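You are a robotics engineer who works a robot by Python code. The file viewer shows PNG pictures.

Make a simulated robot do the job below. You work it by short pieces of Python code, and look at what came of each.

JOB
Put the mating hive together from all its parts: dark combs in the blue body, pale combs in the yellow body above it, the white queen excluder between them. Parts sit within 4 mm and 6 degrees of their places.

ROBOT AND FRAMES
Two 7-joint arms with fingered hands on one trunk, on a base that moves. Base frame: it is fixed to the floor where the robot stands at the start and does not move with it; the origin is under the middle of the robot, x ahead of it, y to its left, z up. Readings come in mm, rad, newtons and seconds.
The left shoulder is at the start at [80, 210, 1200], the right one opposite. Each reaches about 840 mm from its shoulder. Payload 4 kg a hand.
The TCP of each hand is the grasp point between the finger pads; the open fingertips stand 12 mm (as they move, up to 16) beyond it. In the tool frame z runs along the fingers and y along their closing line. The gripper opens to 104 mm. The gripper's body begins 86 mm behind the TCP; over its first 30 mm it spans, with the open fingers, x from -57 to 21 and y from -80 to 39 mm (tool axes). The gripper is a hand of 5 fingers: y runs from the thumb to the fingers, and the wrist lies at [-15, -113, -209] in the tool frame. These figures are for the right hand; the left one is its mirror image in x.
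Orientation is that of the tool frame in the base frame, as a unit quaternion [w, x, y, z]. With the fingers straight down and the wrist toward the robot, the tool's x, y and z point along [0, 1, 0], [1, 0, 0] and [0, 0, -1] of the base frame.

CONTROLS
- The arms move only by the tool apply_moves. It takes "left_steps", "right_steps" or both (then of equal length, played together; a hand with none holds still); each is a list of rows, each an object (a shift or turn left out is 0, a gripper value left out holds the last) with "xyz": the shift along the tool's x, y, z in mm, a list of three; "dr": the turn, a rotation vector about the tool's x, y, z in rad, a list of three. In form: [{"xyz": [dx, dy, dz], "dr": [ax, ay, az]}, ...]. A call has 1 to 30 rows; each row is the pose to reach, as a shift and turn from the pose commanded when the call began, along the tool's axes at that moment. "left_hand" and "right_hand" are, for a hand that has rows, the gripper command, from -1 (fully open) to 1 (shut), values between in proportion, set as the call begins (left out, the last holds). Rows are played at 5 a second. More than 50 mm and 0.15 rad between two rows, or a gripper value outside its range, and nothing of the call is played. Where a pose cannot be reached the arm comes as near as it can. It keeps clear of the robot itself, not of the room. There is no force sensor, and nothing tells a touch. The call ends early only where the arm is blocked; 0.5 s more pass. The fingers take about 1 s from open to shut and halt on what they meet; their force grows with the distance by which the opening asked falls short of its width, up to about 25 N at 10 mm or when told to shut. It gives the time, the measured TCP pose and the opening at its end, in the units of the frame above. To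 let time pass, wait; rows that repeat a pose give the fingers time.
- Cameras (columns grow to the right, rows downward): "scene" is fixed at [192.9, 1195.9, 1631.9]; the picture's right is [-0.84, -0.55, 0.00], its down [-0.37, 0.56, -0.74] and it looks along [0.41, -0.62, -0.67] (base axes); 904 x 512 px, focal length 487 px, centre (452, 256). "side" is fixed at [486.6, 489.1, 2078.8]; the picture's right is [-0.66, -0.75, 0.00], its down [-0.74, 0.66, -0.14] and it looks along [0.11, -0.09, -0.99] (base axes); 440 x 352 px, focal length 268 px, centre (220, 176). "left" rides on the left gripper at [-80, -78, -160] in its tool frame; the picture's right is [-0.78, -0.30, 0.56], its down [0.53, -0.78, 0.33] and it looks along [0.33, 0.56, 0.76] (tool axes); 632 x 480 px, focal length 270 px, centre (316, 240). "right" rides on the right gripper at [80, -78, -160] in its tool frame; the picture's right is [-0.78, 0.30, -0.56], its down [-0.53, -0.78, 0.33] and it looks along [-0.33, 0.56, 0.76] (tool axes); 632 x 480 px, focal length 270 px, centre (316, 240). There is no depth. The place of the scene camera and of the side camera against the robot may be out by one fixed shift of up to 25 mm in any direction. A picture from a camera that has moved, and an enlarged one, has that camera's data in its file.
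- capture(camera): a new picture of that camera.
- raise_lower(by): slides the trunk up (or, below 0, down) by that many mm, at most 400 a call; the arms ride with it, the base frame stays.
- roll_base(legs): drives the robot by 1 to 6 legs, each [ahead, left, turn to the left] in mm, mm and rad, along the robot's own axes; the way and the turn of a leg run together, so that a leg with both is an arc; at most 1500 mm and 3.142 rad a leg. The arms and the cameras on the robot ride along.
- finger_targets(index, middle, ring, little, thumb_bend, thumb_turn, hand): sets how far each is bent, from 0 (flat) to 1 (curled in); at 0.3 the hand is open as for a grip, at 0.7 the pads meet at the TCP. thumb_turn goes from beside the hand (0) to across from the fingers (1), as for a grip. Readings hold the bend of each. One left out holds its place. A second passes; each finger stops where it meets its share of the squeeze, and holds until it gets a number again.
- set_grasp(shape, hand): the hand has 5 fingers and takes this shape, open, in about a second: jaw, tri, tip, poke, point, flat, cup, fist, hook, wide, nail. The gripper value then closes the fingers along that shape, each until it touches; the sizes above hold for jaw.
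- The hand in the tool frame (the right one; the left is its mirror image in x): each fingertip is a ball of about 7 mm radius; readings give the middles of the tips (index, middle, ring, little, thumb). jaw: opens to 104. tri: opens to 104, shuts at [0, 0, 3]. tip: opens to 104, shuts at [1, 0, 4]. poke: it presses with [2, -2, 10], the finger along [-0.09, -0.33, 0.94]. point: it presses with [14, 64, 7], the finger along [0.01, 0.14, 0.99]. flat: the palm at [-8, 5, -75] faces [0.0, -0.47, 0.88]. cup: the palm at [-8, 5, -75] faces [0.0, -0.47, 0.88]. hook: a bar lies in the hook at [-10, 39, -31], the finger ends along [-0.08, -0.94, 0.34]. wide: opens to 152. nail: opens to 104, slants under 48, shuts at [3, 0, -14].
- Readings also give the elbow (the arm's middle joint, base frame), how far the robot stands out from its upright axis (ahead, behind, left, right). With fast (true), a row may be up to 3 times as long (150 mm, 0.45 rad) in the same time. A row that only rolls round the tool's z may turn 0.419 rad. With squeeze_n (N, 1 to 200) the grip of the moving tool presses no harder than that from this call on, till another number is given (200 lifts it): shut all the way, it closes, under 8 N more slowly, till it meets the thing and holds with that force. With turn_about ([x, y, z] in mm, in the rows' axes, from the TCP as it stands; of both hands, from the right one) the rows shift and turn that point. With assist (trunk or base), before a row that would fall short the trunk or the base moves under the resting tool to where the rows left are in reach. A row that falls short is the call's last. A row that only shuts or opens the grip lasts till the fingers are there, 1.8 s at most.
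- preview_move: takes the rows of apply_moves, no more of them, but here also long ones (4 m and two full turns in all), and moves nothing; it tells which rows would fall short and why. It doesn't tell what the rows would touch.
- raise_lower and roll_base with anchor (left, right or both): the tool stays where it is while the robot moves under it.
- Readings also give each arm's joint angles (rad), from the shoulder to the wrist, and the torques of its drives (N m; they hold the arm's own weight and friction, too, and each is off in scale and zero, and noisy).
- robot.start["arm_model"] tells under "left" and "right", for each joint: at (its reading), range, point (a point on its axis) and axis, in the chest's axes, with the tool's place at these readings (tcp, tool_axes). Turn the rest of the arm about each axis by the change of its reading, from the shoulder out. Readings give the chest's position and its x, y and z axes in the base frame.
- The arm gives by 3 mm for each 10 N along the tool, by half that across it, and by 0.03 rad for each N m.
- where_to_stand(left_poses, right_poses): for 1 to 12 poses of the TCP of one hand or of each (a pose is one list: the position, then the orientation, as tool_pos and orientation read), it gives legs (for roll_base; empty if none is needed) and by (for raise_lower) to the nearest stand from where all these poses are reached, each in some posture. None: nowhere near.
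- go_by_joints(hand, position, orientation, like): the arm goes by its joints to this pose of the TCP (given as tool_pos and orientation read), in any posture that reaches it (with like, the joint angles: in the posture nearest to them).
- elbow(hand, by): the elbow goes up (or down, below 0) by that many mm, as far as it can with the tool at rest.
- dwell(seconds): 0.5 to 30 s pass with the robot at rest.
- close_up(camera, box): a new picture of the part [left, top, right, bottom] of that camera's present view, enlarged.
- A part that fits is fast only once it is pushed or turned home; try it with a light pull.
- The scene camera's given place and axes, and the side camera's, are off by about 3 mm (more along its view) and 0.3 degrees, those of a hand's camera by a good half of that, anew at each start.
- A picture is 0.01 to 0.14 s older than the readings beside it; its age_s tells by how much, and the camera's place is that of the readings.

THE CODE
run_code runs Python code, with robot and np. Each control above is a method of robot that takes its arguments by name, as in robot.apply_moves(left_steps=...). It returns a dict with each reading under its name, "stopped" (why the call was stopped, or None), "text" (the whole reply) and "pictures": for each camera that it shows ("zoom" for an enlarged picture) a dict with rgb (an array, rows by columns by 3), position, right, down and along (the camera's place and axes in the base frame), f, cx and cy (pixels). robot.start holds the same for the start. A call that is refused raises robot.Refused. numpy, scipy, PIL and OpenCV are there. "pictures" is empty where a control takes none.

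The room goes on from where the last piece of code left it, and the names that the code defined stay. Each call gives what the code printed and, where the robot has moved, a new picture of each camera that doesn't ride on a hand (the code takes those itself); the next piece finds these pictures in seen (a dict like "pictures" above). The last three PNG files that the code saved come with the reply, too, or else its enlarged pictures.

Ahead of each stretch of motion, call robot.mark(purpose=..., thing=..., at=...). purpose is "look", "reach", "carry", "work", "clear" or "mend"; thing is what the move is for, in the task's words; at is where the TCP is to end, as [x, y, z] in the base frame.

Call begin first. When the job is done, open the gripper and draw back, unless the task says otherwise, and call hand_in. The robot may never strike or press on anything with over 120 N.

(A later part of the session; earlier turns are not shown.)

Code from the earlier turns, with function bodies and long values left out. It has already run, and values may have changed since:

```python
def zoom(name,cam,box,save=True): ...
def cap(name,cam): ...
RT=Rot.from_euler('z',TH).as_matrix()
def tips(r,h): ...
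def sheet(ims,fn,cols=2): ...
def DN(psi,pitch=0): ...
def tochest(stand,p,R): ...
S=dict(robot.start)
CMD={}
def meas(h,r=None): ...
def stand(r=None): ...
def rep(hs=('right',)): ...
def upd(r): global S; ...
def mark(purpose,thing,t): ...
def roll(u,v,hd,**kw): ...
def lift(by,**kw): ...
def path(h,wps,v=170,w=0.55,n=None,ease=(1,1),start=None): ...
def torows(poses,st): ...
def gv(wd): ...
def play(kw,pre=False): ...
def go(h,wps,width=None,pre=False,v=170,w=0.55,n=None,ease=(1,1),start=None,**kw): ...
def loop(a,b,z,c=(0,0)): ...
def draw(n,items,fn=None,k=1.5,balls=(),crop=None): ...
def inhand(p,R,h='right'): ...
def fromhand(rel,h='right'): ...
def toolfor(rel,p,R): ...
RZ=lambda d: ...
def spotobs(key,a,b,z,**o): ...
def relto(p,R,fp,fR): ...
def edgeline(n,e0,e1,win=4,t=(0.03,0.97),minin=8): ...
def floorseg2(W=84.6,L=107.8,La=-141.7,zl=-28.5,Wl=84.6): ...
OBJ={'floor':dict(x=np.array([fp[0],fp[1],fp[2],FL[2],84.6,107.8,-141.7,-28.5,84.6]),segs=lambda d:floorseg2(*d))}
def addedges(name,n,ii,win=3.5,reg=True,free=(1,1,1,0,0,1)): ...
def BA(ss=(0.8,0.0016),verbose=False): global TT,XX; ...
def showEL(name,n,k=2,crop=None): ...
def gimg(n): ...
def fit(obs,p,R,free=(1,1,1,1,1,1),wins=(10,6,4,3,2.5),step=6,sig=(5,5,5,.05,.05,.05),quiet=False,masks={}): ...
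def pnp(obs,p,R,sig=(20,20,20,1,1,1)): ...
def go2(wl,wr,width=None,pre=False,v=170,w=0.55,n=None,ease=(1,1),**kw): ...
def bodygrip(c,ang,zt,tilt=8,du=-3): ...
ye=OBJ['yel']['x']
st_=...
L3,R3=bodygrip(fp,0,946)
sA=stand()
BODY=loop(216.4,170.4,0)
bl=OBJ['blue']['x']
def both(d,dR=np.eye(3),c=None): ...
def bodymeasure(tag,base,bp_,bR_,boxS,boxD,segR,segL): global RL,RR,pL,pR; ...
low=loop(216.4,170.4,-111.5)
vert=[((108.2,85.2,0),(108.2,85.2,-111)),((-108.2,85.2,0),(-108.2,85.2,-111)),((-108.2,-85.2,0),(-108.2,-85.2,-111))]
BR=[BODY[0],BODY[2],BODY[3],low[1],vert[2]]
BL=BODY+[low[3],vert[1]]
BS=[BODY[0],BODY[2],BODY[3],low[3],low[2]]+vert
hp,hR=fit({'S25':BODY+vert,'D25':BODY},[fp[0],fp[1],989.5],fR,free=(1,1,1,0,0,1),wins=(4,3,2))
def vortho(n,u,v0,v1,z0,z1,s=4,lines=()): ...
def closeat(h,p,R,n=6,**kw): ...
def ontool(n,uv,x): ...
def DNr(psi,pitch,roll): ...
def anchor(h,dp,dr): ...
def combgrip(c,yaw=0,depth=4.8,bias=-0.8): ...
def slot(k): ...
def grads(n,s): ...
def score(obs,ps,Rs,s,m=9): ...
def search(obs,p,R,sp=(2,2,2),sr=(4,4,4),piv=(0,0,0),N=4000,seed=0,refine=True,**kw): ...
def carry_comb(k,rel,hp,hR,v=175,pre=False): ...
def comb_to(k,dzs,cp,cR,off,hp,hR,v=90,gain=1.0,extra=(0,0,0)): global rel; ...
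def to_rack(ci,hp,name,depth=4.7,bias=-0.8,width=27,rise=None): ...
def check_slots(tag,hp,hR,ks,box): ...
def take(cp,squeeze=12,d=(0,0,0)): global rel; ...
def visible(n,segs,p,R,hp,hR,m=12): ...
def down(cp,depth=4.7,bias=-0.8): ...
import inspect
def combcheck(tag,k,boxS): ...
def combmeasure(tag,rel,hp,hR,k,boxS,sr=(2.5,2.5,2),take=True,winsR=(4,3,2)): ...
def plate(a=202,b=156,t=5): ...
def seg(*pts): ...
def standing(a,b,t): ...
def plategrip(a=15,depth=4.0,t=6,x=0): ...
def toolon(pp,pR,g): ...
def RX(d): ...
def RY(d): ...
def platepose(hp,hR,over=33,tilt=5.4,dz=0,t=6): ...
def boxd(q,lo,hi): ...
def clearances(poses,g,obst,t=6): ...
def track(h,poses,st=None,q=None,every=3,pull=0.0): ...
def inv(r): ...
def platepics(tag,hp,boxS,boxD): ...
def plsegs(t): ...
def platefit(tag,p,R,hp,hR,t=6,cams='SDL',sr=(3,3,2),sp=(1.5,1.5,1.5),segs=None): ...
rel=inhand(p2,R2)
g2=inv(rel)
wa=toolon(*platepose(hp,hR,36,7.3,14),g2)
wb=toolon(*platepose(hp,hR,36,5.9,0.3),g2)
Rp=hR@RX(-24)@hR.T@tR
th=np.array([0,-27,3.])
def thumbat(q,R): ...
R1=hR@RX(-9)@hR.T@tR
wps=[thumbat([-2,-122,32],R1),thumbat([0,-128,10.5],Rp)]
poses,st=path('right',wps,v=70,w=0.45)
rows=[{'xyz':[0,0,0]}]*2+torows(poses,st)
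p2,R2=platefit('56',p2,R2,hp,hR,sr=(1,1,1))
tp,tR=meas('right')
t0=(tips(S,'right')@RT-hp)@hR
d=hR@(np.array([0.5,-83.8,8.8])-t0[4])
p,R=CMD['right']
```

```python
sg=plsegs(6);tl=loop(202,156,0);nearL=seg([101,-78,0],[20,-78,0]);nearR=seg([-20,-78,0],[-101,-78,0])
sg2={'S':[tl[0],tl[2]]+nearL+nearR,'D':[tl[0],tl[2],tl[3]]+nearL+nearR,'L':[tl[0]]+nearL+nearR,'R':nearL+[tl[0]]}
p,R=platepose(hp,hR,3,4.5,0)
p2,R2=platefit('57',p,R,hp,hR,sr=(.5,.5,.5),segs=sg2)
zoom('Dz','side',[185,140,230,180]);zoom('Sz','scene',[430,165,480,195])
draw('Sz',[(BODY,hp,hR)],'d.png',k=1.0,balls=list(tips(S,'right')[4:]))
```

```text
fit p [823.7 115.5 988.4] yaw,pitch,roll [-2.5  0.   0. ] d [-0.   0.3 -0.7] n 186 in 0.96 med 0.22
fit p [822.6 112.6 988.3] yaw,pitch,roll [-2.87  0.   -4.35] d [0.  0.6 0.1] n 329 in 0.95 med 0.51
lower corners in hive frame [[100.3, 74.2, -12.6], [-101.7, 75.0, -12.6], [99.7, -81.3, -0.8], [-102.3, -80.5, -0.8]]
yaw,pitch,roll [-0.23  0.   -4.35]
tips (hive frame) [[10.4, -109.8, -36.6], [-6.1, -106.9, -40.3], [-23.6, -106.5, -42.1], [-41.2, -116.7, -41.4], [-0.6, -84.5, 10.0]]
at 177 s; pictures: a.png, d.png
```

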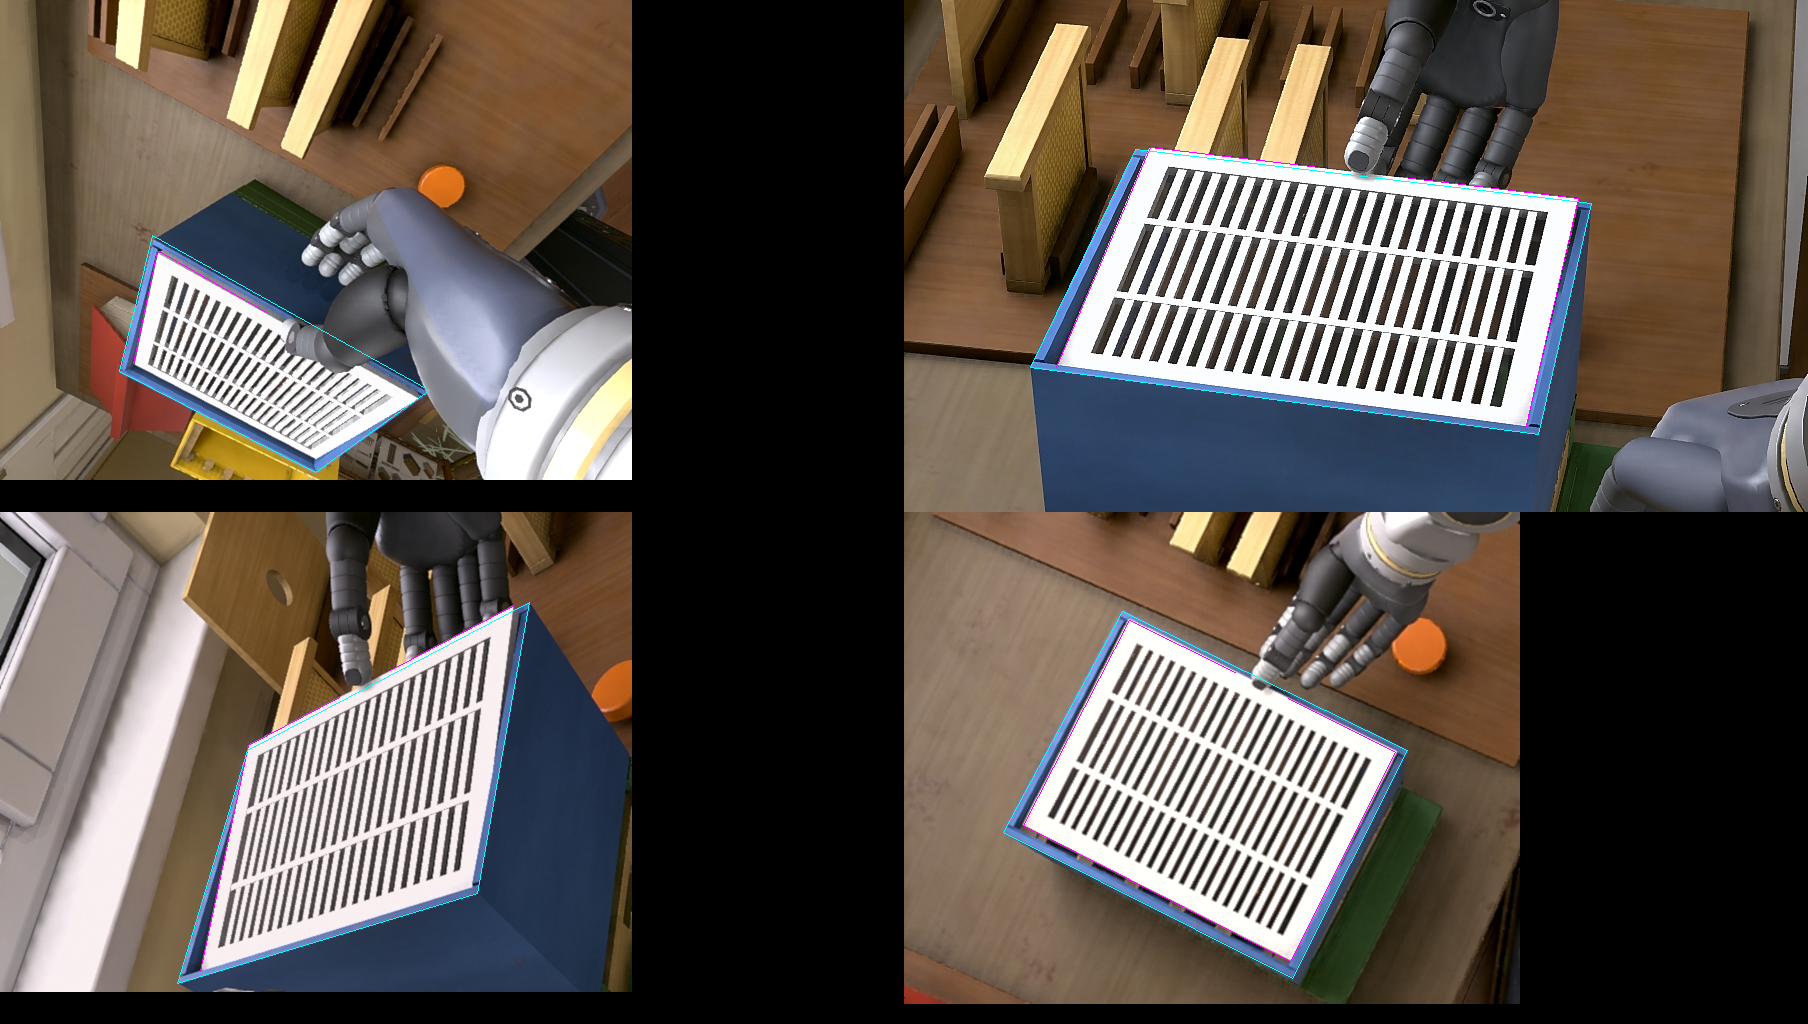

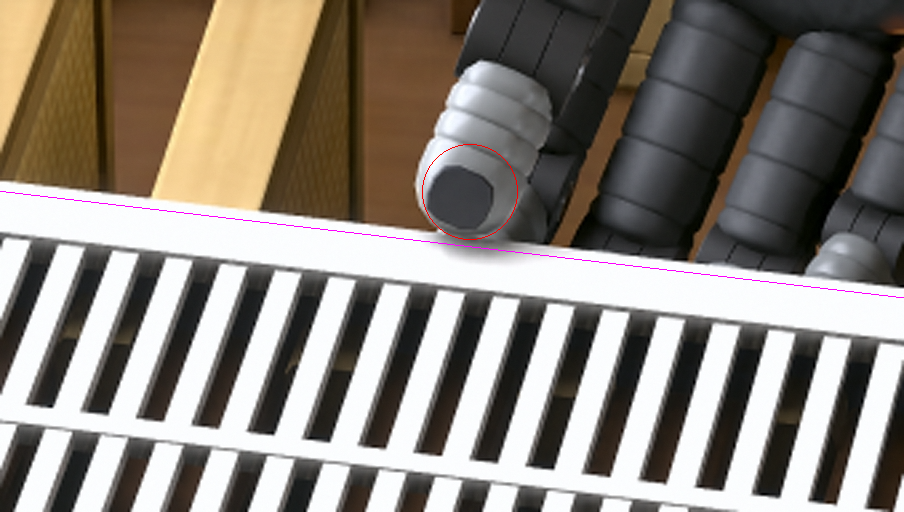

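```python
p,R=CMD['right'];go('right',[(p+hR@[0,3.2,-2.2],R)],v=20,start=CMD['right'],n=1);rep(['right'])
platepics('58',hp,[380,145,530,245],[150,125,240,205])
print(np.round((tips(S,'right')@RT-hp)@hR,1).tolist(),S['right_joint torques'])
sheet([draw(n+'58',[(loop(202,156,0),hp+[0,0,-6],hR),(BODY,hp,hR)],None,k=1.0 if n!='D' else 1.4) for n in 'RSLD'],'a.png',2)
```

```text
rows 1
t 177.5 stopped None stand [ 317.3   -8.4   14.9 1346.4]
  right [820.6  18.4 975.1] x [ 0.95  -0.235  0.204] y [ 0.076 -0.459 -0.885] z [ 0.302  0.857 -0.419] w 40.2 
    q [-0.197, 0.138, 0.19, 1.758, 0.3, -1.482, 2.059] elbow [ 465.4 -179.2 1047.4]
    meas-cmd [ 0.3 -1.2  1.2] [ 0.    -0.002 -0.004]
[[10.9, -106.7, -38.0], [-5.6, -103.7, -41.7], [-23.1, -103.3, -43.5], [-40.7, -113.6, -42.8], [-0.1, -81.4, 8.6]] [-0.14, 7.4, 0.14, 4.81, 0.31, 0.54, 0.05]
at 178 s; pictures: scene, side, a.png
```

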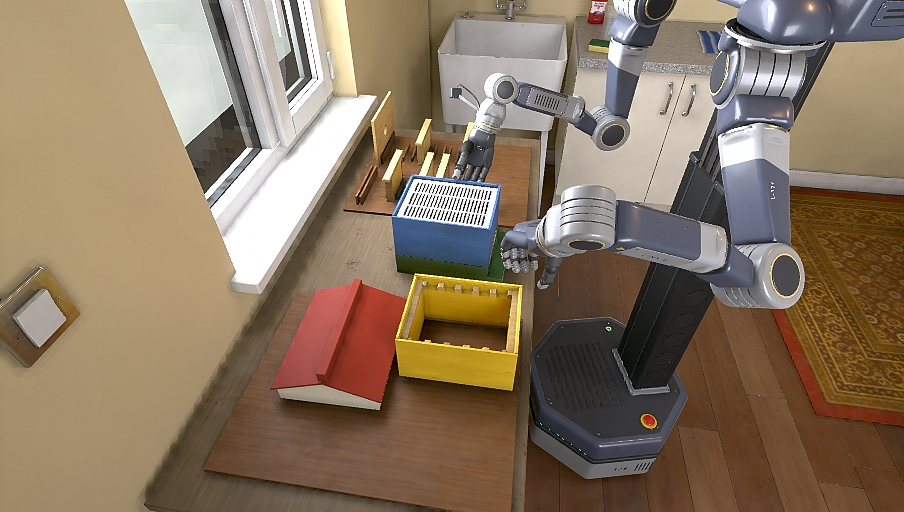

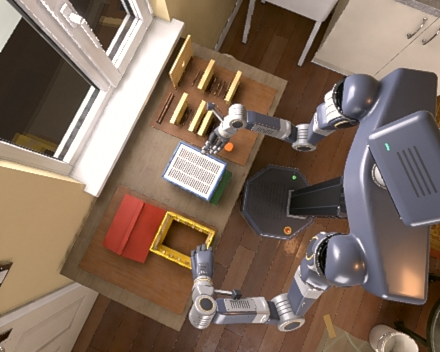

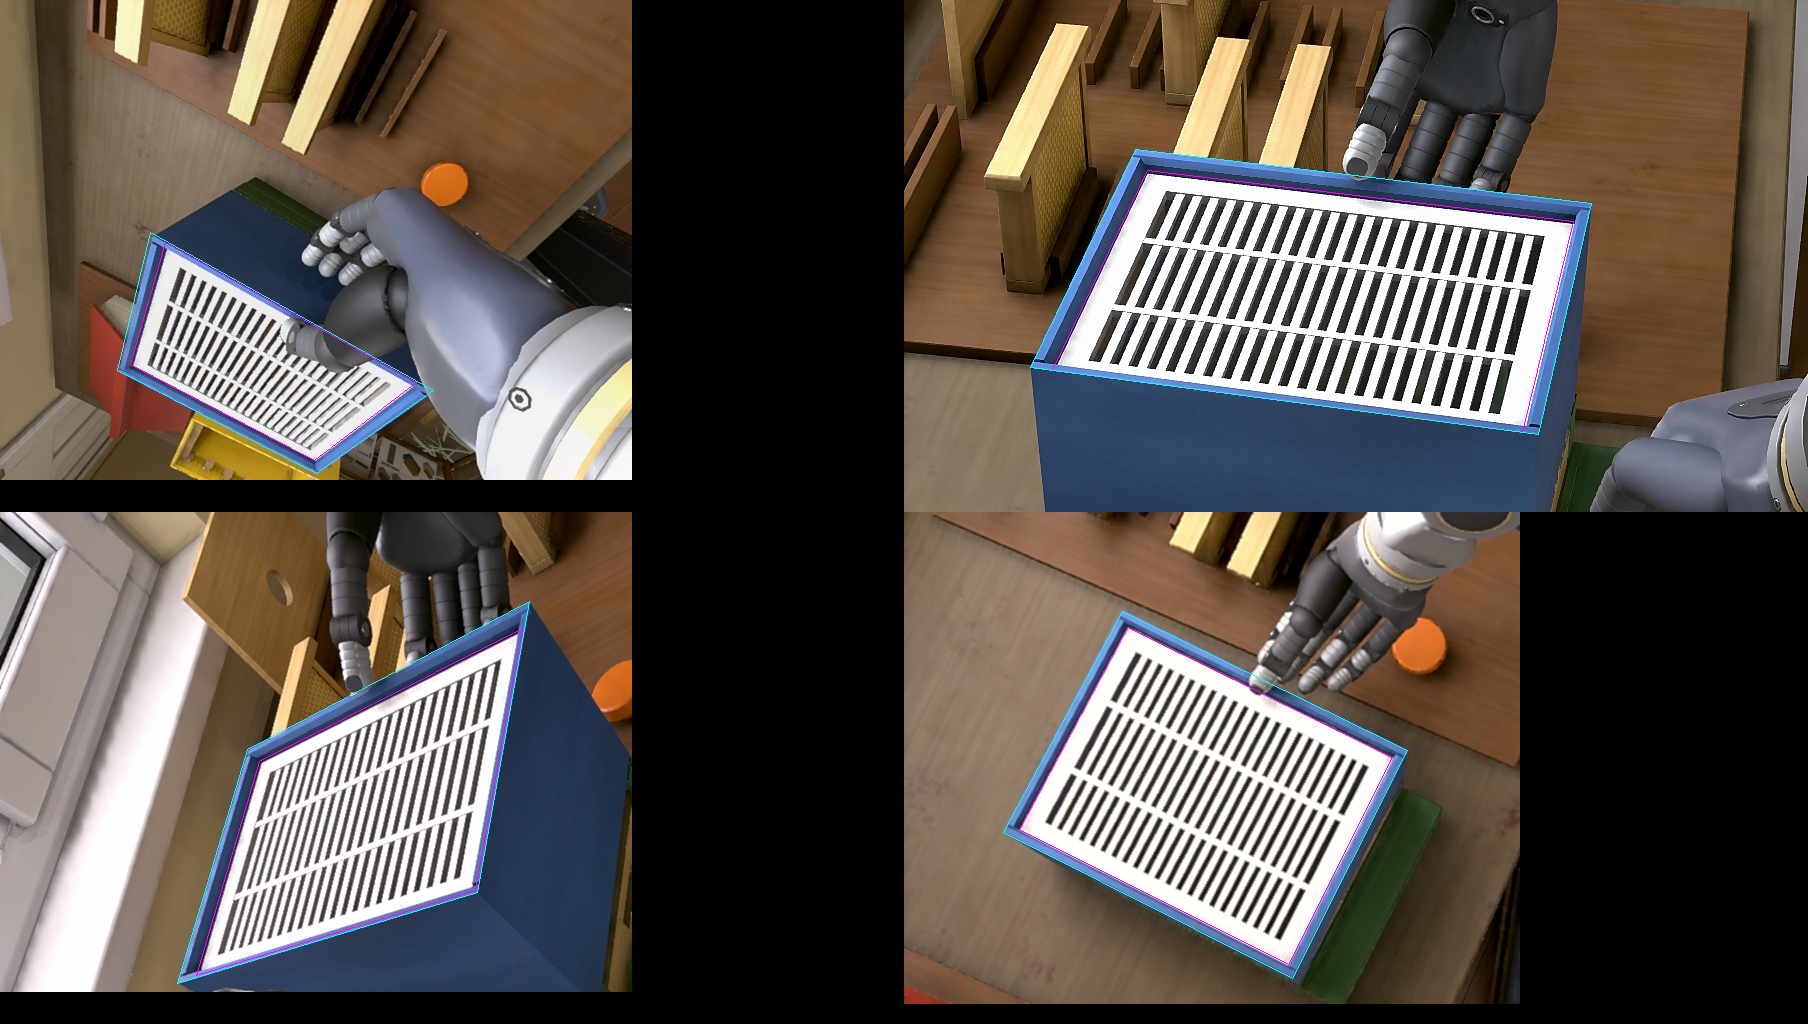

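```python
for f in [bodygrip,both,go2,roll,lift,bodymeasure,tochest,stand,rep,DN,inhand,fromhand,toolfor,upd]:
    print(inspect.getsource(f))
print(OBJ['yel']);rep(['left','right'])
print(np.round(np.array(BODY),1).tolist());print(np.round(np.array(low),1).tolist());print(np.round(np.array(vert),1).tolist());print(np.round(np.array(BR),1).tolist());print(np.round(np.array(BL),1).tolist());print(np.round(np.array(BS),1).tolist())
zoom('S59','scene',[385,262,535,400]);zoom('D59','side',[140,200,225,280])
yp=np.array([751.3,400.6,948.]);yR=RZ(0.15)
yp,yR=fit({'S59':BODY+low[:0]+vert,'D59':BODY},yp,yR,free=(1,1,1,0,0,1),wins=(5,3,2))
sheet([draw('S59',[(BODY+low+vert,yp,yR)],None,k=1),draw('D59',[(BODY,yp,yR)],None,k=1.4)],'a.png',2)
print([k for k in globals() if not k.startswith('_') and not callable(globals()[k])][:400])
```

```text
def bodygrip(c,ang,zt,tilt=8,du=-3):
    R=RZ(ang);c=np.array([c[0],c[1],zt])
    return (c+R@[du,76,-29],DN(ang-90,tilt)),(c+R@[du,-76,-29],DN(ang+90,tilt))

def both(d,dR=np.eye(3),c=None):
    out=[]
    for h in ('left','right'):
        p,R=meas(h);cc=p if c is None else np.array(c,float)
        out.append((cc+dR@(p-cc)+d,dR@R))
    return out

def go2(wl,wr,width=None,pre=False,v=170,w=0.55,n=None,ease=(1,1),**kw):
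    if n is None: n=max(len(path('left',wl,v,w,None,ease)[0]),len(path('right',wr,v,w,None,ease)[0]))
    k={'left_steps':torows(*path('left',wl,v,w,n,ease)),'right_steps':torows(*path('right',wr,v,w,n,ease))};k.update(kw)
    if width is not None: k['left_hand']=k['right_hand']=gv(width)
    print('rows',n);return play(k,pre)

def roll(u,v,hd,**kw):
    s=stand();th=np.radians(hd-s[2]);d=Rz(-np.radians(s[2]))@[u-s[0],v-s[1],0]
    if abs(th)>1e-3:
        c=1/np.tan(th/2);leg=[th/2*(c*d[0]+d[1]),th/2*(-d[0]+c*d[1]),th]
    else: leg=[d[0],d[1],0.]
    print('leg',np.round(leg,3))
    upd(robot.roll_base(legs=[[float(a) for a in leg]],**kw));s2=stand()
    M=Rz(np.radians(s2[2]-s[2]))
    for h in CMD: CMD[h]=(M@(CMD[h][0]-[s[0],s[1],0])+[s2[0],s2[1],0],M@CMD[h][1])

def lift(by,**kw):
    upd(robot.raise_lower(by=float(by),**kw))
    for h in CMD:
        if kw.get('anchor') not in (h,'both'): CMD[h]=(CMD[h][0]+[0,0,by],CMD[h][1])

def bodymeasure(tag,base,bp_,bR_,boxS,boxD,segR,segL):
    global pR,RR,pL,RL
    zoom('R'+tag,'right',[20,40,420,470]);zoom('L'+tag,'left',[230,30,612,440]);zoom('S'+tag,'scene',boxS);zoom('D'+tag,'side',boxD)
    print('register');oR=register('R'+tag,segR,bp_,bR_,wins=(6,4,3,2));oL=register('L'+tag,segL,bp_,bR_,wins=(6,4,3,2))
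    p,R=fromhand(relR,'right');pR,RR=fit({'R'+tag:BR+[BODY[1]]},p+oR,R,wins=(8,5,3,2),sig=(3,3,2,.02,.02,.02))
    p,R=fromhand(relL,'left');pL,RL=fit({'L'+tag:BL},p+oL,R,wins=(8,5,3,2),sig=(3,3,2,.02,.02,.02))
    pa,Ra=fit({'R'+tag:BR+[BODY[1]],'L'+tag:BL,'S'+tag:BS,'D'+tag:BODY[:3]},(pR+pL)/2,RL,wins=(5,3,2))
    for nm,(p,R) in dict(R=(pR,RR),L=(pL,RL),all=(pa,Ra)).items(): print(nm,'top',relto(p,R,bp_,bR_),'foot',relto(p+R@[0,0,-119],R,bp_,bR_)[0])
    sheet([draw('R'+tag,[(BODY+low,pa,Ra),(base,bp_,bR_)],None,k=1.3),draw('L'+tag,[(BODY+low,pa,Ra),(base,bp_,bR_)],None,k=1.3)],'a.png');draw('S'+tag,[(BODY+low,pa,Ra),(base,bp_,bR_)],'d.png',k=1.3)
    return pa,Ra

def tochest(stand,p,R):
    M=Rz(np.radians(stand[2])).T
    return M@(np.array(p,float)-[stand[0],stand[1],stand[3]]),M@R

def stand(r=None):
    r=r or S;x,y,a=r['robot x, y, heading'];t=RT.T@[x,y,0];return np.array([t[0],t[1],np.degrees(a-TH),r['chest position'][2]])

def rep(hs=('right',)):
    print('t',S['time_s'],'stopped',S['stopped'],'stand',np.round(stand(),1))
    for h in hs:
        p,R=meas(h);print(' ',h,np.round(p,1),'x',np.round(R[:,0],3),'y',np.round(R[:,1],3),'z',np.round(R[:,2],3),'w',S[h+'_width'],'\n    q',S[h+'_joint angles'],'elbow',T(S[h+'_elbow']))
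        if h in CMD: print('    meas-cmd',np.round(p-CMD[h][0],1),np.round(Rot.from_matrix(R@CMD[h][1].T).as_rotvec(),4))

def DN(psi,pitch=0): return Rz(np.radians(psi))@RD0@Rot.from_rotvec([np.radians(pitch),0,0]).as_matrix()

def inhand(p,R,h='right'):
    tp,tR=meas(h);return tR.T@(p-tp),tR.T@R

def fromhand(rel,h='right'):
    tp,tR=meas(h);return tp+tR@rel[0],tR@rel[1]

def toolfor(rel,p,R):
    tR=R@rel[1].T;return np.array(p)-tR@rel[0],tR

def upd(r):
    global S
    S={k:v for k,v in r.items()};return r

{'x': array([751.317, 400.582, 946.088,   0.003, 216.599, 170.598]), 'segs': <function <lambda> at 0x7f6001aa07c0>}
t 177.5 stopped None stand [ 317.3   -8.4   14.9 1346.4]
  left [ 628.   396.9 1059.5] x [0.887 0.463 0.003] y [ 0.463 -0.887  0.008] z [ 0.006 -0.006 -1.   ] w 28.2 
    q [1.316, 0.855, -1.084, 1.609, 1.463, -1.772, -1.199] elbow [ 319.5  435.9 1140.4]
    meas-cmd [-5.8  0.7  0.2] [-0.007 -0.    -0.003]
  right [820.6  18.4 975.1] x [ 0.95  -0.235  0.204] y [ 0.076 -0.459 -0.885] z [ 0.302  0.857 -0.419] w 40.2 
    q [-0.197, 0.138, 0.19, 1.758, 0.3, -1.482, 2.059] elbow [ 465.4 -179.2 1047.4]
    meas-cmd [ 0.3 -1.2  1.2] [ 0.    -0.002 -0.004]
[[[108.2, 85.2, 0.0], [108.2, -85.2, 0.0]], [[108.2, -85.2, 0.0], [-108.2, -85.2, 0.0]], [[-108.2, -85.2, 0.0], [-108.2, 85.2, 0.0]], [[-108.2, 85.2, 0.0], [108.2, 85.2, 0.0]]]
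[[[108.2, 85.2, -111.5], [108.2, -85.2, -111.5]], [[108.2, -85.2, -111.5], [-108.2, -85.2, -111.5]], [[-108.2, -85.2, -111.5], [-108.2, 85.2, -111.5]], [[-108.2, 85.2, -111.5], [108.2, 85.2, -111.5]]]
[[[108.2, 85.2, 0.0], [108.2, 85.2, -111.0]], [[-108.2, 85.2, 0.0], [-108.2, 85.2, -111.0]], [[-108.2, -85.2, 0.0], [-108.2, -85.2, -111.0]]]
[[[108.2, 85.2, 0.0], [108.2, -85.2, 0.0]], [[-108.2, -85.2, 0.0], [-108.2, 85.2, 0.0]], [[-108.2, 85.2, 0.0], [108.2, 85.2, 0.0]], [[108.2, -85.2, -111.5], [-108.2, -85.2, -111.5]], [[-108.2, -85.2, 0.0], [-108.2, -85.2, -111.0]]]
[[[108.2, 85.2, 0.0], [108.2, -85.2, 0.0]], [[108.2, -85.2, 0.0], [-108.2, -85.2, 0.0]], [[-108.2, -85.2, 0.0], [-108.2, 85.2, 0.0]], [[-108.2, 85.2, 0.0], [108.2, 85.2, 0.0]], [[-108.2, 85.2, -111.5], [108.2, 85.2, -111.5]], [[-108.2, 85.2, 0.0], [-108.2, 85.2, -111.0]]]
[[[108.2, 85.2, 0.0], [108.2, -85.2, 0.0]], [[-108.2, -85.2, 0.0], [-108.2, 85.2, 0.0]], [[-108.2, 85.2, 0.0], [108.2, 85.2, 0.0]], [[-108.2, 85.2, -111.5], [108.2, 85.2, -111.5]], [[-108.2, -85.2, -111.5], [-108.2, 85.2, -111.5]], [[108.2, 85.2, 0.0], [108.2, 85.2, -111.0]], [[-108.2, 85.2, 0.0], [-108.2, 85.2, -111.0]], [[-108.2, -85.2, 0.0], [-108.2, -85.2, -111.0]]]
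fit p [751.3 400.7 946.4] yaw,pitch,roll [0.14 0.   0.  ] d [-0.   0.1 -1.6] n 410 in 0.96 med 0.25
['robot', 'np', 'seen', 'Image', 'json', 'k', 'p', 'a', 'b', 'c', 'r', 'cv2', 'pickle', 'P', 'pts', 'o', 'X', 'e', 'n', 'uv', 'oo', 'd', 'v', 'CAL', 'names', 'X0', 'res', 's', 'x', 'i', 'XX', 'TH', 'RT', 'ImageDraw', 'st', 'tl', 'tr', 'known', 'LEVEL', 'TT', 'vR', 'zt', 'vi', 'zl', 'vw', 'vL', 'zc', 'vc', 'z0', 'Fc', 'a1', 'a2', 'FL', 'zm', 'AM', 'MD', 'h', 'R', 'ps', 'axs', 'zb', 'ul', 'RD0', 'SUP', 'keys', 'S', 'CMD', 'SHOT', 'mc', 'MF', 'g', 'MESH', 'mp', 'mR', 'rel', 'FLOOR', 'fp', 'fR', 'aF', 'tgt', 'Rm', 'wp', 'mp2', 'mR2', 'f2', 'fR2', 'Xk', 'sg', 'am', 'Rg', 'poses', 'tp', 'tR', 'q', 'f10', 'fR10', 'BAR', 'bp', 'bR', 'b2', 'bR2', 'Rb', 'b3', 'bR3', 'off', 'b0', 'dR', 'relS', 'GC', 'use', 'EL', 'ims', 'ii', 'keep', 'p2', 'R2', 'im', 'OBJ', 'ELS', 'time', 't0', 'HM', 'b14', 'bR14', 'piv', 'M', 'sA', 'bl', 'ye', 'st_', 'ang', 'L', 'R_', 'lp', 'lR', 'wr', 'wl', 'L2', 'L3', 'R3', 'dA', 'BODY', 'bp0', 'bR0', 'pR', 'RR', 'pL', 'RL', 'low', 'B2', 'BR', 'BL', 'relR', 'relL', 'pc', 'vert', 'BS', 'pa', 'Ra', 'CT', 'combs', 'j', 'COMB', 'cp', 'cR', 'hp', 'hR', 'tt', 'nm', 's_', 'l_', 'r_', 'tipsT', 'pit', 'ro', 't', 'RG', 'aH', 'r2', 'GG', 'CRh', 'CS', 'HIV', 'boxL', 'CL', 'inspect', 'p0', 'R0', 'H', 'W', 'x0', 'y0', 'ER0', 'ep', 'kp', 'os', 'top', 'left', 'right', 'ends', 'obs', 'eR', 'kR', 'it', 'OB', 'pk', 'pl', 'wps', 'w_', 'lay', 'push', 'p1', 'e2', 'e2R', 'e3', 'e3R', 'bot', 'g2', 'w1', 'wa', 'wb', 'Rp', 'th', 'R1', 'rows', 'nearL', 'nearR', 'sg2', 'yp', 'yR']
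at 178 s; pictures: a.png
```

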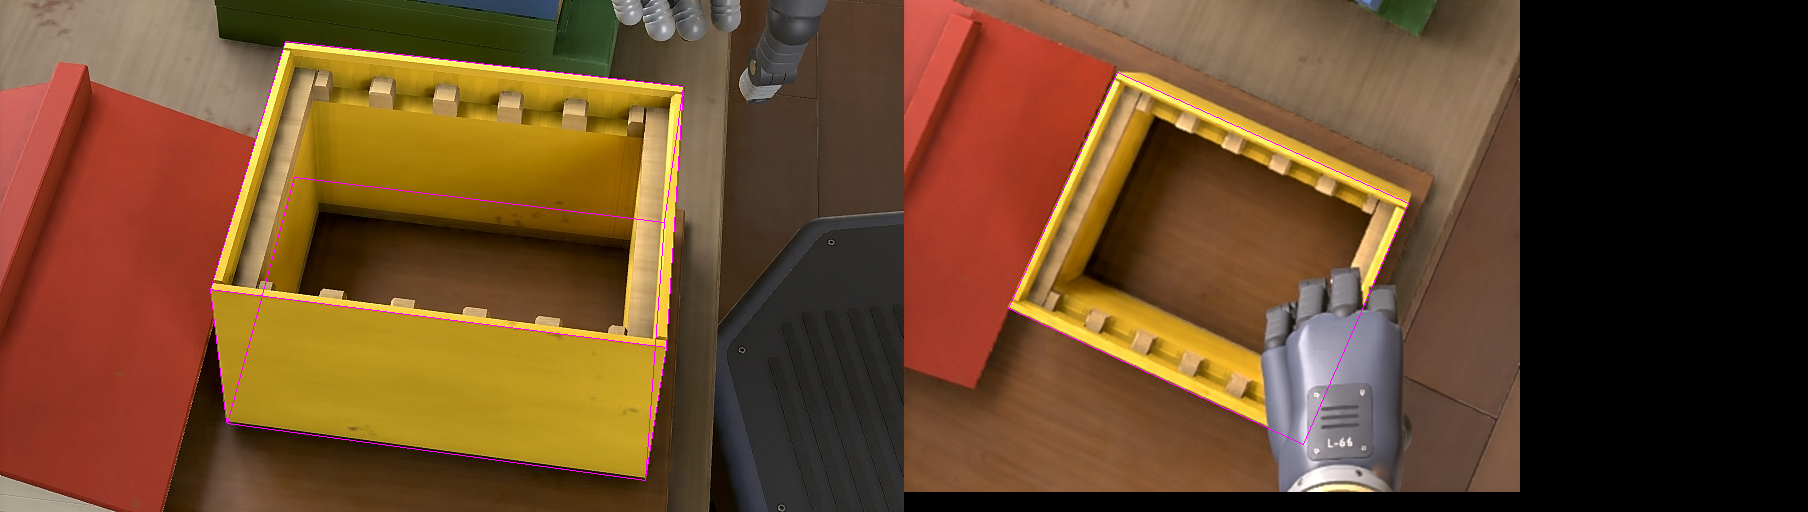

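```python
print(sA,st_,bl,ye)
yp=np.array([751.3,400.7,947.6]);aY=0.15
st=stand();AH=505
def ahead(st,d): return np.array([st[0],st[1],0])+RZ(st[2])@[d,0,0]
c=ahead(st,AH);Lp,Rp=bodygrip(c,st[2],1018+29);print(Lp[0],Rp[0])
tp,tR=meas('right')
wr=[(tp+[0,-14,38],tR),(np.array([835,10,1062.]),DNr(12,0,38)),(Rp[0]+[0,-8,20],DN(st[2]+72,8)),Rp]
lp,lR=meas('left');wl=[(Lp[0]+[-50,75,38],DN(st[2]-85,5)),Lp]
pr,_=path('right',wr,v=170,w=0.68);print(len(pr));q=track('right',pr)
plf,_=path('left',wl,n=len(pr));ql=track('left',plf,every=6)
stP=np.array([yp[0]-AH,yp[1]-AH*np.sin(np.radians(aY)),aY,st[3]]);print(stP)
for z,ch in ((948,st[3]),(1124,st[3]+118),(1103,st[3]+118)):
    L_,R_=bodygrip(yp,aY,z);s4=stP.copy();s4[3]=ch
    track('right',[R_],s4,q);track('left',[L_],s4,ql)
print([(k,S[k]) for k in S if 'stand' in k or 'trunk' in k])
go2(wl,wr,pre=True,n=len(pr))
```

```text
[ 318.12   -13.291   14.524 1347.3  ] (290, 400, 0, 1347) [751.525 606.504 945.642   0.002 216.585 170.546] [751.869 400.249 945.665   0.002 216.58  170.556]
[ 782.763  194.328 1018.   ] [ 821.911   47.456 1018.   ]
30
0 [821.  12. 990.] [-0.19, 0.16, 0.19, 1.79, 0.3, -1.54, 2.07] m 0.47 e 0.0 [ 471. -177. 1047.]
3 [ 822.    5. 1030.] [-0.14, 0.2, 0.19, 1.87, 0.29, -1.6, 1.78] m 0.41 e 0.0 [ 481. -174. 1048.]
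6 [ 825.    5. 1046.] [-0.1, 0.21, 0.16, 1.89, 0.32, -1.54, 1.39] m 0.47 e 0.0 [ 485. -175. 1049.]
9 [ 830.    7. 1056.] [-0.05, 0.22, 0.15, 1.88, 0.38, -1.48, 0.98] m 0.53 e 0.0 [ 491. -175. 1050.]
12 [ 834.    8. 1061.] [-0.0, 0.25, 0.13, 1.85, 0.47, -1.43, 0.57] m 0.58 e 0.0 [ 498. -176. 1051.]
15 [ 835.   11. 1062.] [0.04, 0.29, 0.1, 1.8, 0.58, -1.44, 0.16] m 0.57 e 0.0 [ 513. -176. 1054.]
18 [ 832.   16. 1059.] [0.08, 0.42, 0.04, 1.69, 0.63, -1.58, -0.17] m 0.43 e 0.0 [ 548. -173. 1064.]
21 [ 827.   24. 1053.] [0.08, 0.52, -0.05, 1.59, 0.64, -1.69, -0.46] m 0.32 e 0.0 [ 577. -170. 1077.]
24 [ 823.   34. 1044.] [0.07, 0.61, -0.17, 1.5, 0.62, -1.76, -0.73] m 0.25 e 0.0 [ 600. -166. 1089.]
27 [ 822.   44. 1029.] [0.06, 0.68, -0.26, 1.37, 0.66, -1.8, -1.03] m 0.21 e 0.0 [ 618. -163. 1101.]
29 [ 822.   47. 1018.] [0.06, 0.71, -0.28, 1.29, 0.7, -1.81, -1.17] m 0.2 e 0.0 [ 624. -162. 1106.]
0 [ 631.  393. 1059.] [1.29, 0.86, -1.09, 1.59, 1.46, -1.76, -1.2] m 0.25 e 0.0 [ 325.  435. 1145.]
6 [ 668.  352. 1059.] [1.13, 0.88, -1.11, 1.59, 1.43, -1.69, -1.1] m 0.31 e 0.0 [ 360.  439. 1150.]
12 [ 703.  309. 1058.] [0.96, 0.92, -1.12, 1.56, 1.39, -1.63, -1.02] m 0.38 e 0.0 [ 401.  439. 1159.]
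18 [ 736.  265. 1056.] [0.78, 0.97, -1.13, 1.49, 1.37, -1.57, -0.95] m 0.44 e 0.0 [ 446.  431. 1170.]
24 [ 765.  222. 1037.] [0.61, 0.99, -1.15, 1.38, 1.33, -1.5, -0.93] m 0.51 e 0.0 [ 484.  413. 1176.]
29 [ 783.  194. 1018.] [0.49, 1.0, -1.17, 1.29, 1.31, -1.44, -0.94] m 0.57 e 0.0 [ 506.  396. 1178.]
[ 246.3    399.378    0.15  1346.4  ]
0 [748. 325. 919.] [0.06, 0.59, -0.31, 1.12, 0.66, -1.57, -1.32] m 0.44 e 0.0 [ 476.  173. 1087.]
0 [748. 477. 919.] [0.47, 0.86, -1.23, 1.12, 1.25, -1.26, -1.11] m 0.74 e 0.0 [ 512.  726. 1146.]
0 [ 748.  325. 1095.] [0.06, 0.65, -0.3, 1.23, 0.68, -1.71, -1.23] m 0.29 e 0.0 [ 490.  173. 1214.]
0 [ 748.  477. 1095.] [0.49, 0.93, -1.2, 1.23, 1.28, -1.37, -1.01] m 0.64 e 0.0 [ 523.  737. 1281.]
0 [ 748.  325. 1074.] [0.06, 0.63, -0.3, 1.2, 0.67, -1.66, -1.26] m 0.34 e 0.0 [ 484.  173. 1210.]
0 [ 748.  477. 1074.] [0.49, 0.9, -1.21, 1.2, 1.26, -1.33, -1.05] m 0.67 e 0.0 [ 519.  734. 1274.]
[('trunk travel left (down, up)', [-721.0, 119.0]), ('stands out', [512.0, 270.0, 495.0, 285.0])]
rows 30
right hand would fall short: row 27, 28, 29, 30 (row 27: the arm would meet the robot's body; short by 1.0 mm and 1.239 rad; another posture of the arm reaches the last pose; with assist the robot looks for a place from which the rows are in reach)
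left fingertips at the last pose, as now bent (base frame): [[640.0, 481.0, 1009.0], [652.0, 493.0, 1009.0], [665.0, 502.0, 1013.0], [680.0, 509.0, 1025.0], [616.0, 519.0, 1017.0]]
right fingertips at the last pose, as now bent (base frame): [[707.0, 400.0, 1009.0], [721.0, 411.0, 1009.0], [733.0, 422.0, 1013.0], [742.0, 435.0, 1025.0], [747.0, 362.0, 1017.0]]
at 178 s; pictures: scene, side
```

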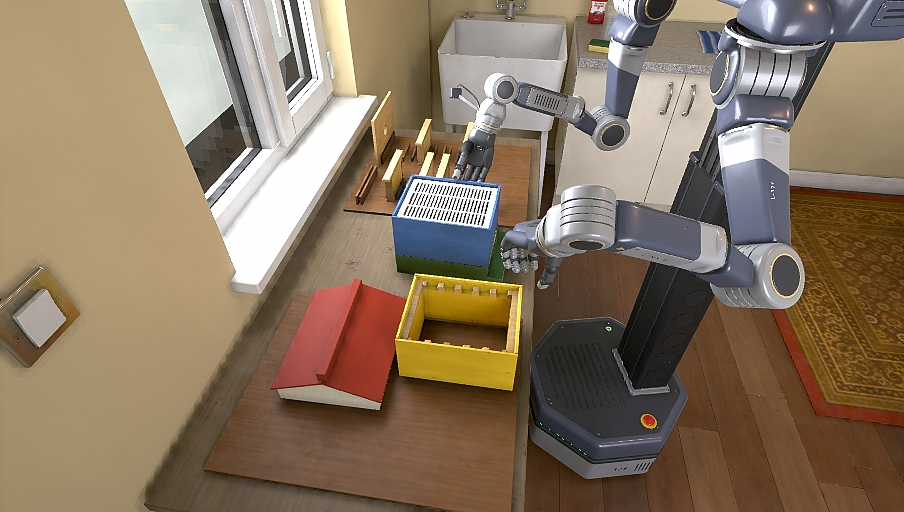

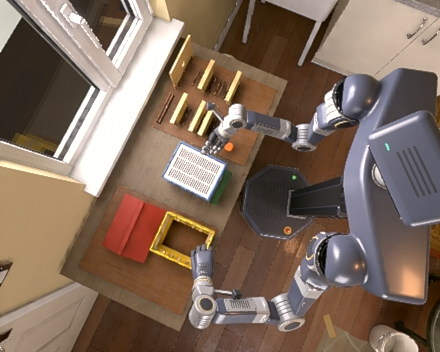

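```python
print(L3,R3)
def pv(h,wps,**k): go(h,wps,pre=True,**k)
for dz in (-60,-118):
    print('dz',dz)
    w2=[(tp+[0,-14,0],tR),(np.array([835,10,1062.+dz]),DNr(12,0,38)),(Rp[0]+[0,-8,20+dz],DN(st[2]+72,8)),(Rp[0]+[0,0,dz],Rp[1])]
    pv('right',w2,n=30)
print('then up to the carry height')
w2=[(np.array([835,10,1062.-118]),DNr(12,0,38)),(Rp[0]+[0,0,-118],Rp[1]),(Rp[0]+[0,0,-217],Rp[1]),(Rp[0]+[0,0,-118],Rp[1]),(Rp[0]+[0,0,-38],Rp[1]),(Rp[0]+[0,0,-20],Rp[1]),(Rp[0]+[0,0,0],Rp[1]),(Rp[0]+[0,0,20],Rp[1])]
r=robot.preview_move(right_steps=torows(w2,meas('right')));print(r['text'])
```

```text
(array([820.959, 191.094, 917.   ]), array([[ 1.   ,  0.   , -0.   ],
       [ 0.   , -0.99 ,  0.139],
       [ 0.   , -0.139, -0.99 ]])) (array([820.959,  39.094, 917.   ]), array([[-1.   ,  0.   , -0.   ],
       [ 0.   ,  0.99 , -0.139],
       [ 0.   , -0.139, -0.99 ]]))
dz -60
rows 30
right hand would fall short: row 27, 28, 29, 30 (row 27: joint 7 at its end (1 is at the shoulder); short by 1.0 mm and 1.134 rad; another posture of the arm reaches the last pose; with assist the robot looks for a place from which the rows are in reach)
right fingertips at the last pose, as now bent (base frame): [[707.0, 400.0, 949.0], [720.0, 411.0, 949.0], [733.0, 422.0, 953.0], [742.0, 435.0, 965.0], [747.0, 362.0, 957.0]]
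dz -118
rows 30
right hand would fall short: row 27, 28, 29, 30 (row 27: joint 3, 7 at its end (1 is at the shoulder); short by 2.0 mm and 1.03 rad; another posture of the arm reaches the last pose; with assist the robot looks for a place from which the rows are in reach)
right fingertips at the last pose, as now bent (base frame): [[707.0, 400.0, 891.0], [720.0, 411.0, 891.0], [733.0, 422.0, 895.0], [742.0, 435.0, 907.0], [747.0, 362.0, 899.0]]
then up to the carry height
right hand would fall short: row 2, 3, 4, 5, 6, 7, 8 (row 2: joint 7 at its end (1 is at the shoulder); short by 14.0 mm and 1.117 rad; another posture of the arm reaches the last pose; with assist the robot looks for a place from which the rows are in reach)
right fingertips at the last pose, as now bent (base frame): [[707.0, 400.0, 1029.0], [721.0, 411.0, 1029.0], [733.0, 422.0, 1033.0], [743.0, 435.0, 1045.0], [747.0, 362.0, 1037.0]]
at 178 s; pictures: scene, side
```

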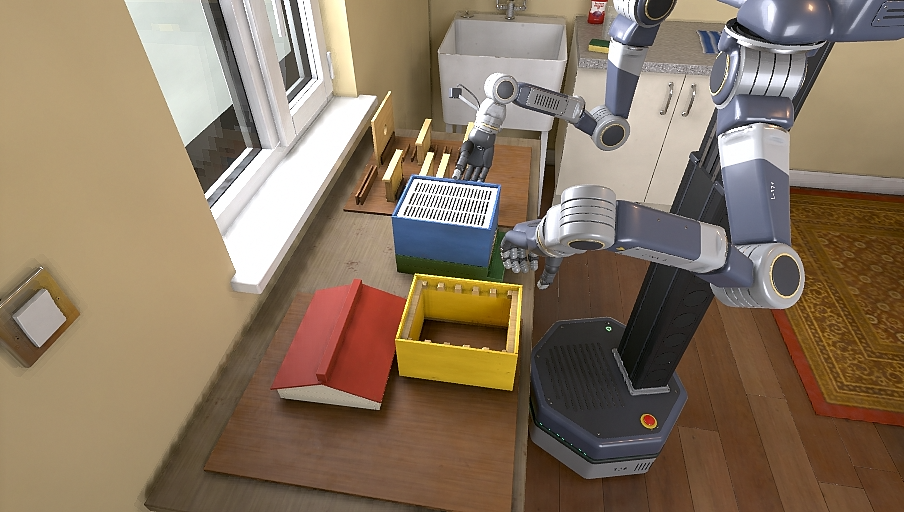

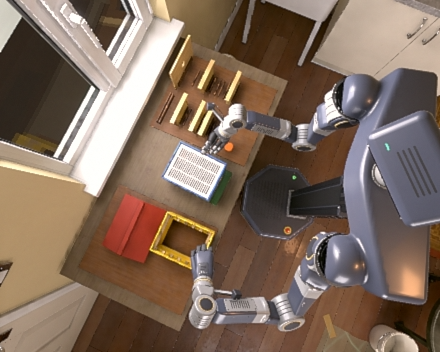

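```python
_torows=torows
def torows(poses,st):
    rows=_torows(poses,st);prev=np.zeros(3)
    for r in rows:
        v=np.array(r['dr']);a=np.linalg.norm(v)
        if a>2:
            v2=v*(1-2*np.pi/a)
            if np.linalg.norm(v2-prev)<np.linalg.norm(v-prev): v=v2
        r['dr']=[float(x) for x in v];prev=v
    return rows
rows=torows(*path('right',wr,n=30));d=np.diff(np.array([[0,0,0]]+[r['dr'] for r in rows]),axis=0);print(np.round(np.linalg.norm(d,axis=1),3))
go2(wl,wr,pre=True,n=30)
```

```text
[0.    0.064 0.13  0.13  0.13  0.13  0.13  0.13  0.13  0.13  0.13  0.13  0.13  0.13  0.13  0.13  0.133 0.133 0.133 0.133 0.134 0.134 0.135 0.135 0.136 0.136 0.134 0.154 0.118 0.056]
rows 30
every row is in reach
left fingertips at the last pose, as now bent (base frame): [[640.0, 481.0, 1009.0], [652.0, 493.0, 1009.0], [665.0, 502.0, 1013.0], [680.0, 509.0, 1025.0], [616.0, 519.0, 1017.0]]
right fingertips at the last pose, as now bent (base frame): [[707.0, 400.0, 1009.0], [721.0, 411.0, 1009.0], [733.0, 422.0, 1013.0], [742.0, 435.0, 1025.0], [747.0, 362.0, 1017.0]]
at 178 s; pictures: scene, side
```

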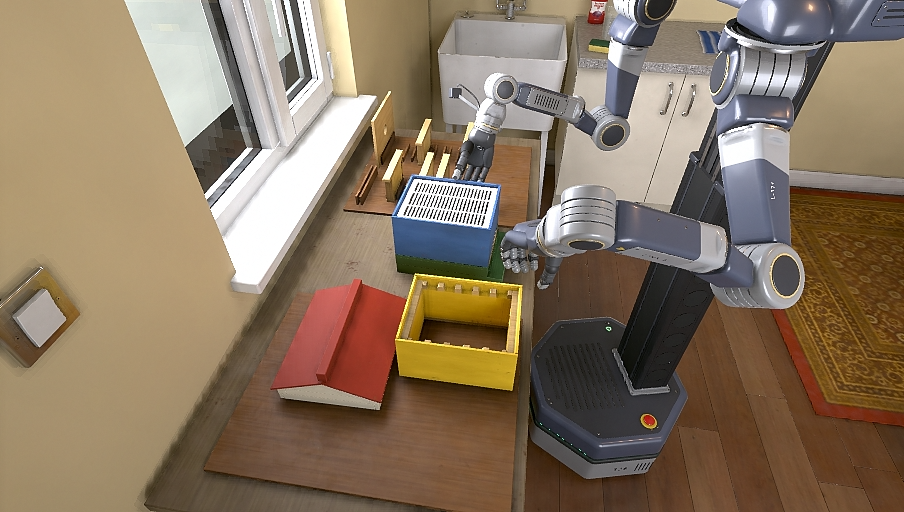

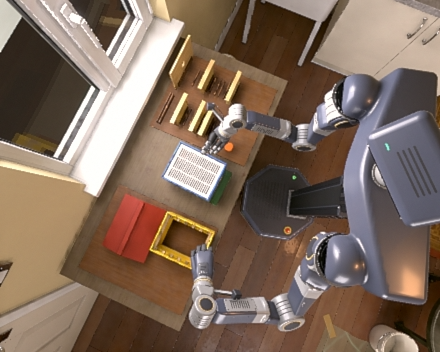

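```python
def handpts(w,h='right'):
    a=w/2+7
    X=[[6,a,4],[-11,a,4],[-28,a,0],[-43,a,-15],[0,-a,3],[-11,a+15,0],[6,a+14,-14],[-11,a+27,-18],[6,a+25,-35],[-43,a+18,-35],[-28,a+25,-25],[0,-a-10,-18],[0,-a-22,-50],[15,32,-85],[-50,32,-90],[-50,-20,-129],[15,-70,-110],[80,-78,-160]]
    X=np.array(X,float)
    if h=='left': X[:,0]*=-1
    return X
def handclear(h,poses,w,boxes):
    X=handpts(w,h);out={}
    for nm,(lo,hi) in boxes.items(): out[nm]=[round(float(boxd(p+X@R.T,lo,hi).min()-9),0) for p,R in poses]
    return out
def hiveclear(h,poses,w,top=None):
    X=handpts(w,h);return [int(boxd(((p+X@R.T)-hp)@hR,[-108.2,-85.2,-300],[108.2,85.2,0 if top is None else top-hp[2]]).min()-9) for p,R in poses]
wr=[(tp+[0,-14,38],tR),(np.array([835,10,1062.]),DNr(12,0,38)),(Rp[0]+[2,-10,24],DNr(st[2]+62,8,10)),Rp]
pr,s0=path('right',wr,n=30);print(hiveclear('right',pr,40));print(hiveclear('left',path('left',wl,n=30)[0],28))
rows=torows(pr,s0);d=np.diff(np.array([[0,0,0]]+[r['dr'] for r in rows]),axis=0);print(np.linalg.norm(d,axis=1).max())
go2(wl,wr,pre=True,n=30)
```

```text
[16, 24, 26, 29, 32, 35, 39, 42, 44, 47, 49, 51, 53, 55, 56, 55, 54, 51, 49, 47, 45, 43, 41, 38, 34, 30, 25, 19, 14, 12]
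[174, 167, 159, 151, 144, 137, 130, 123, 116, 109, 103, 97, 91, 85, 80, 75, 70, 65, 61, 57, 52, 47, 42, 36, 32, 27, 23, 18, 14, 13]
0.13751698203055834
rows 30
every row is in reach
left fingertips at the last pose, as now bent (base frame): [[640.0, 481.0, 1009.0], [652.0, 493.0, 1009.0], [665.0, 502.0, 1013.0], [680.0, 509.0, 1025.0], [616.0, 519.0, 1017.0]]
right fingertips at the last pose, as now bent (base frame): [[707.0, 400.0, 1009.0], [721.0, 411.0, 1009.0], [733.0, 422.0, 1013.0], [742.0, 435.0, 1025.0], [747.0, 362.0, 1017.0]]
at 178 s; pictures: scene, side
```

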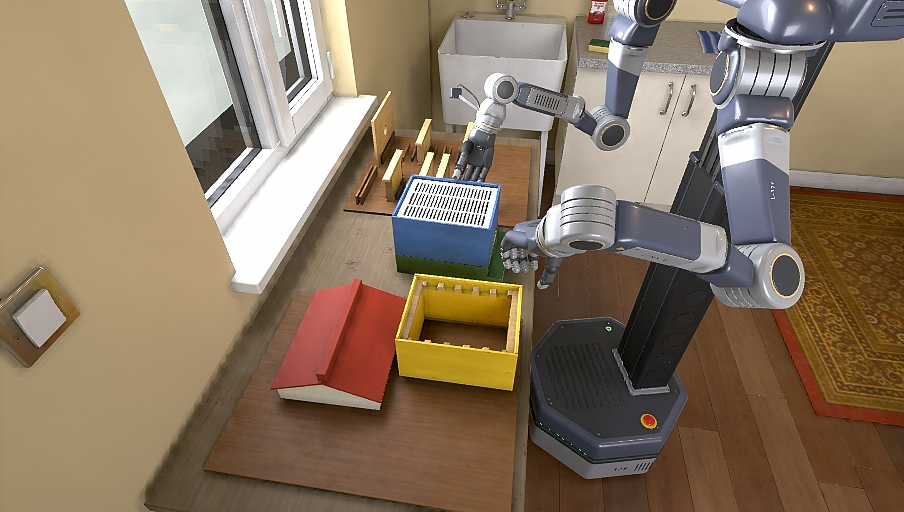

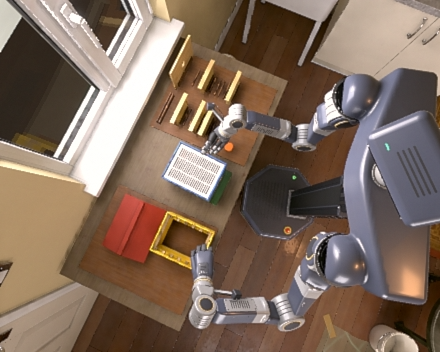

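```python
CMD['left']=meas('left')
Lg,Rg_=bodygrip(yp,aY,yp[2]);mark('reach','yellow body',Rg_[0])
wr[-1]=(Rp[0]+[0,0,3],Rp[1]);wl[-1]=(Lp[0]+[0,0,3],Lp[1])
go2(wl,wr,n=30);rep(['left','right'])
if not S['stopped']:
    roll(stP[0],stP[1],aY);rep(['left','right'])
```

```text
rows 30
t 184.1 stopped None stand [ 317.3   -8.4   14.9 1345.7]
  left [ 782.   193.  1018.6] x [ 0.963  0.268 -0.007] y [ 0.264 -0.954 -0.138] z [-0.044  0.132 -0.99 ] w 28.2 
    q [0.499, 1.0, -1.169, 1.319, 1.309, -1.447, -0.911] elbow [ 505.3  400.4 1176.1]
    meas-cmd [-0.7 -1.3 -2.4] [-0.003  0.006  0.011]
  right [ 823.1   46.3 1018.1] x [-0.966 -0.259  0.002] y [-0.256  0.957 -0.135] z [ 0.033 -0.131 -0.991] w 40.2 
    q [0.072, 0.703, -0.29, 1.312, 0.716, -1.824, -1.166] elbow [ 622.7 -161.3 1104.6]
    meas-cmd [ 1.5 -2.4 -1.7] [ 0.004  0.001 -0.003]
leg [-16.916 414.711  -0.258]
t 186.9 stopped None stand [ 246.5  400.7   -0.1 1345.8]
  left [ 747.2  477.2 1020.4] x [ 1.     0.009 -0.005] y [ 0.008 -0.99  -0.142] z [-0.007  0.142 -0.99 ] w 28.2 
    q [0.499, 1.0, -1.169, 1.319, 1.309, -1.447, -0.911] elbow [ 532.3  746.4 1177.1]
    meas-cmd [-1.4  1.3 -0.6] [0.003 0.005 0.011]
  right [ 748.4  322.8 1019.5] x [-1.    -0.     0.005] y [-0.001  0.991 -0.134] z [-0.004 -0.134 -0.991] w 40.2 
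    q [0.072, 0.702, -0.288, 1.312, 0.716, -1.824, -1.164] elbow [ 499.3  172.2 1103.9]
    meas-cmd [-0.  -2.5 -0.3] [ 0.005  0.003 -0.002]
at 187 s; pictures: scene, side
```

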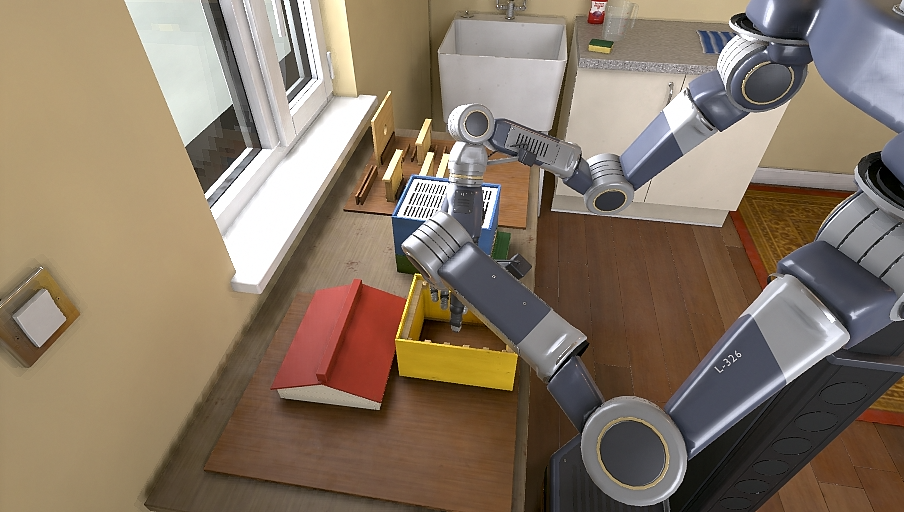

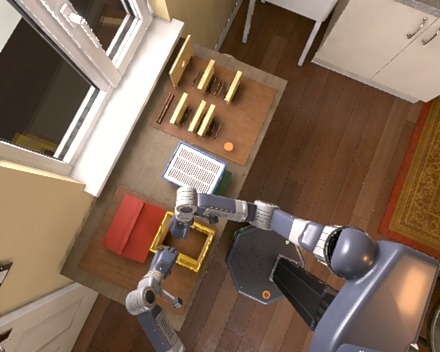

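```python
zoom('R60','right',[20,40,420,470]);zoom('L60','left',[230,30,612,440]);cap('Lf60','left');cap('Rf60','right')
pR,RR=fit({'R60':BR+[BODY[1]]},yp,RZ(aY),free=(1,1,1,0,0,1),wins=(6,4,3,2),sig=(3,3,1.5,.02,.02,.02))
pL,RL=fit({'L60':BL},yp,RZ(aY),free=(1,1,1,0,0,1),wins=(6,4,3,2),sig=(3,3,1.5,.02,.02,.02))
sheet([draw('R60',[(BODY+low,pR,RR)],None,k=1.2),draw('L60',[(BODY+low,pL,RL)],None,k=1.2),draw('Rf60',[],None,k=1.2),draw('Lf60',[],None,k=1.2)],'a.png',2)
```

```text
fit p [751.4 401.1 946.5] yaw,pitch,roll [0.26 0.   0.  ] d [ 0.1  0.4 -1.1] n 113 in 1.0 med 0.03
fit p [751.4 401.8 947.7] yaw,pitch,roll [0.48 0.   0.  ] d [0.1 1.1 0.1] n 112 in 1.0 med 0.25
at 187 s; pictures: a.png
```

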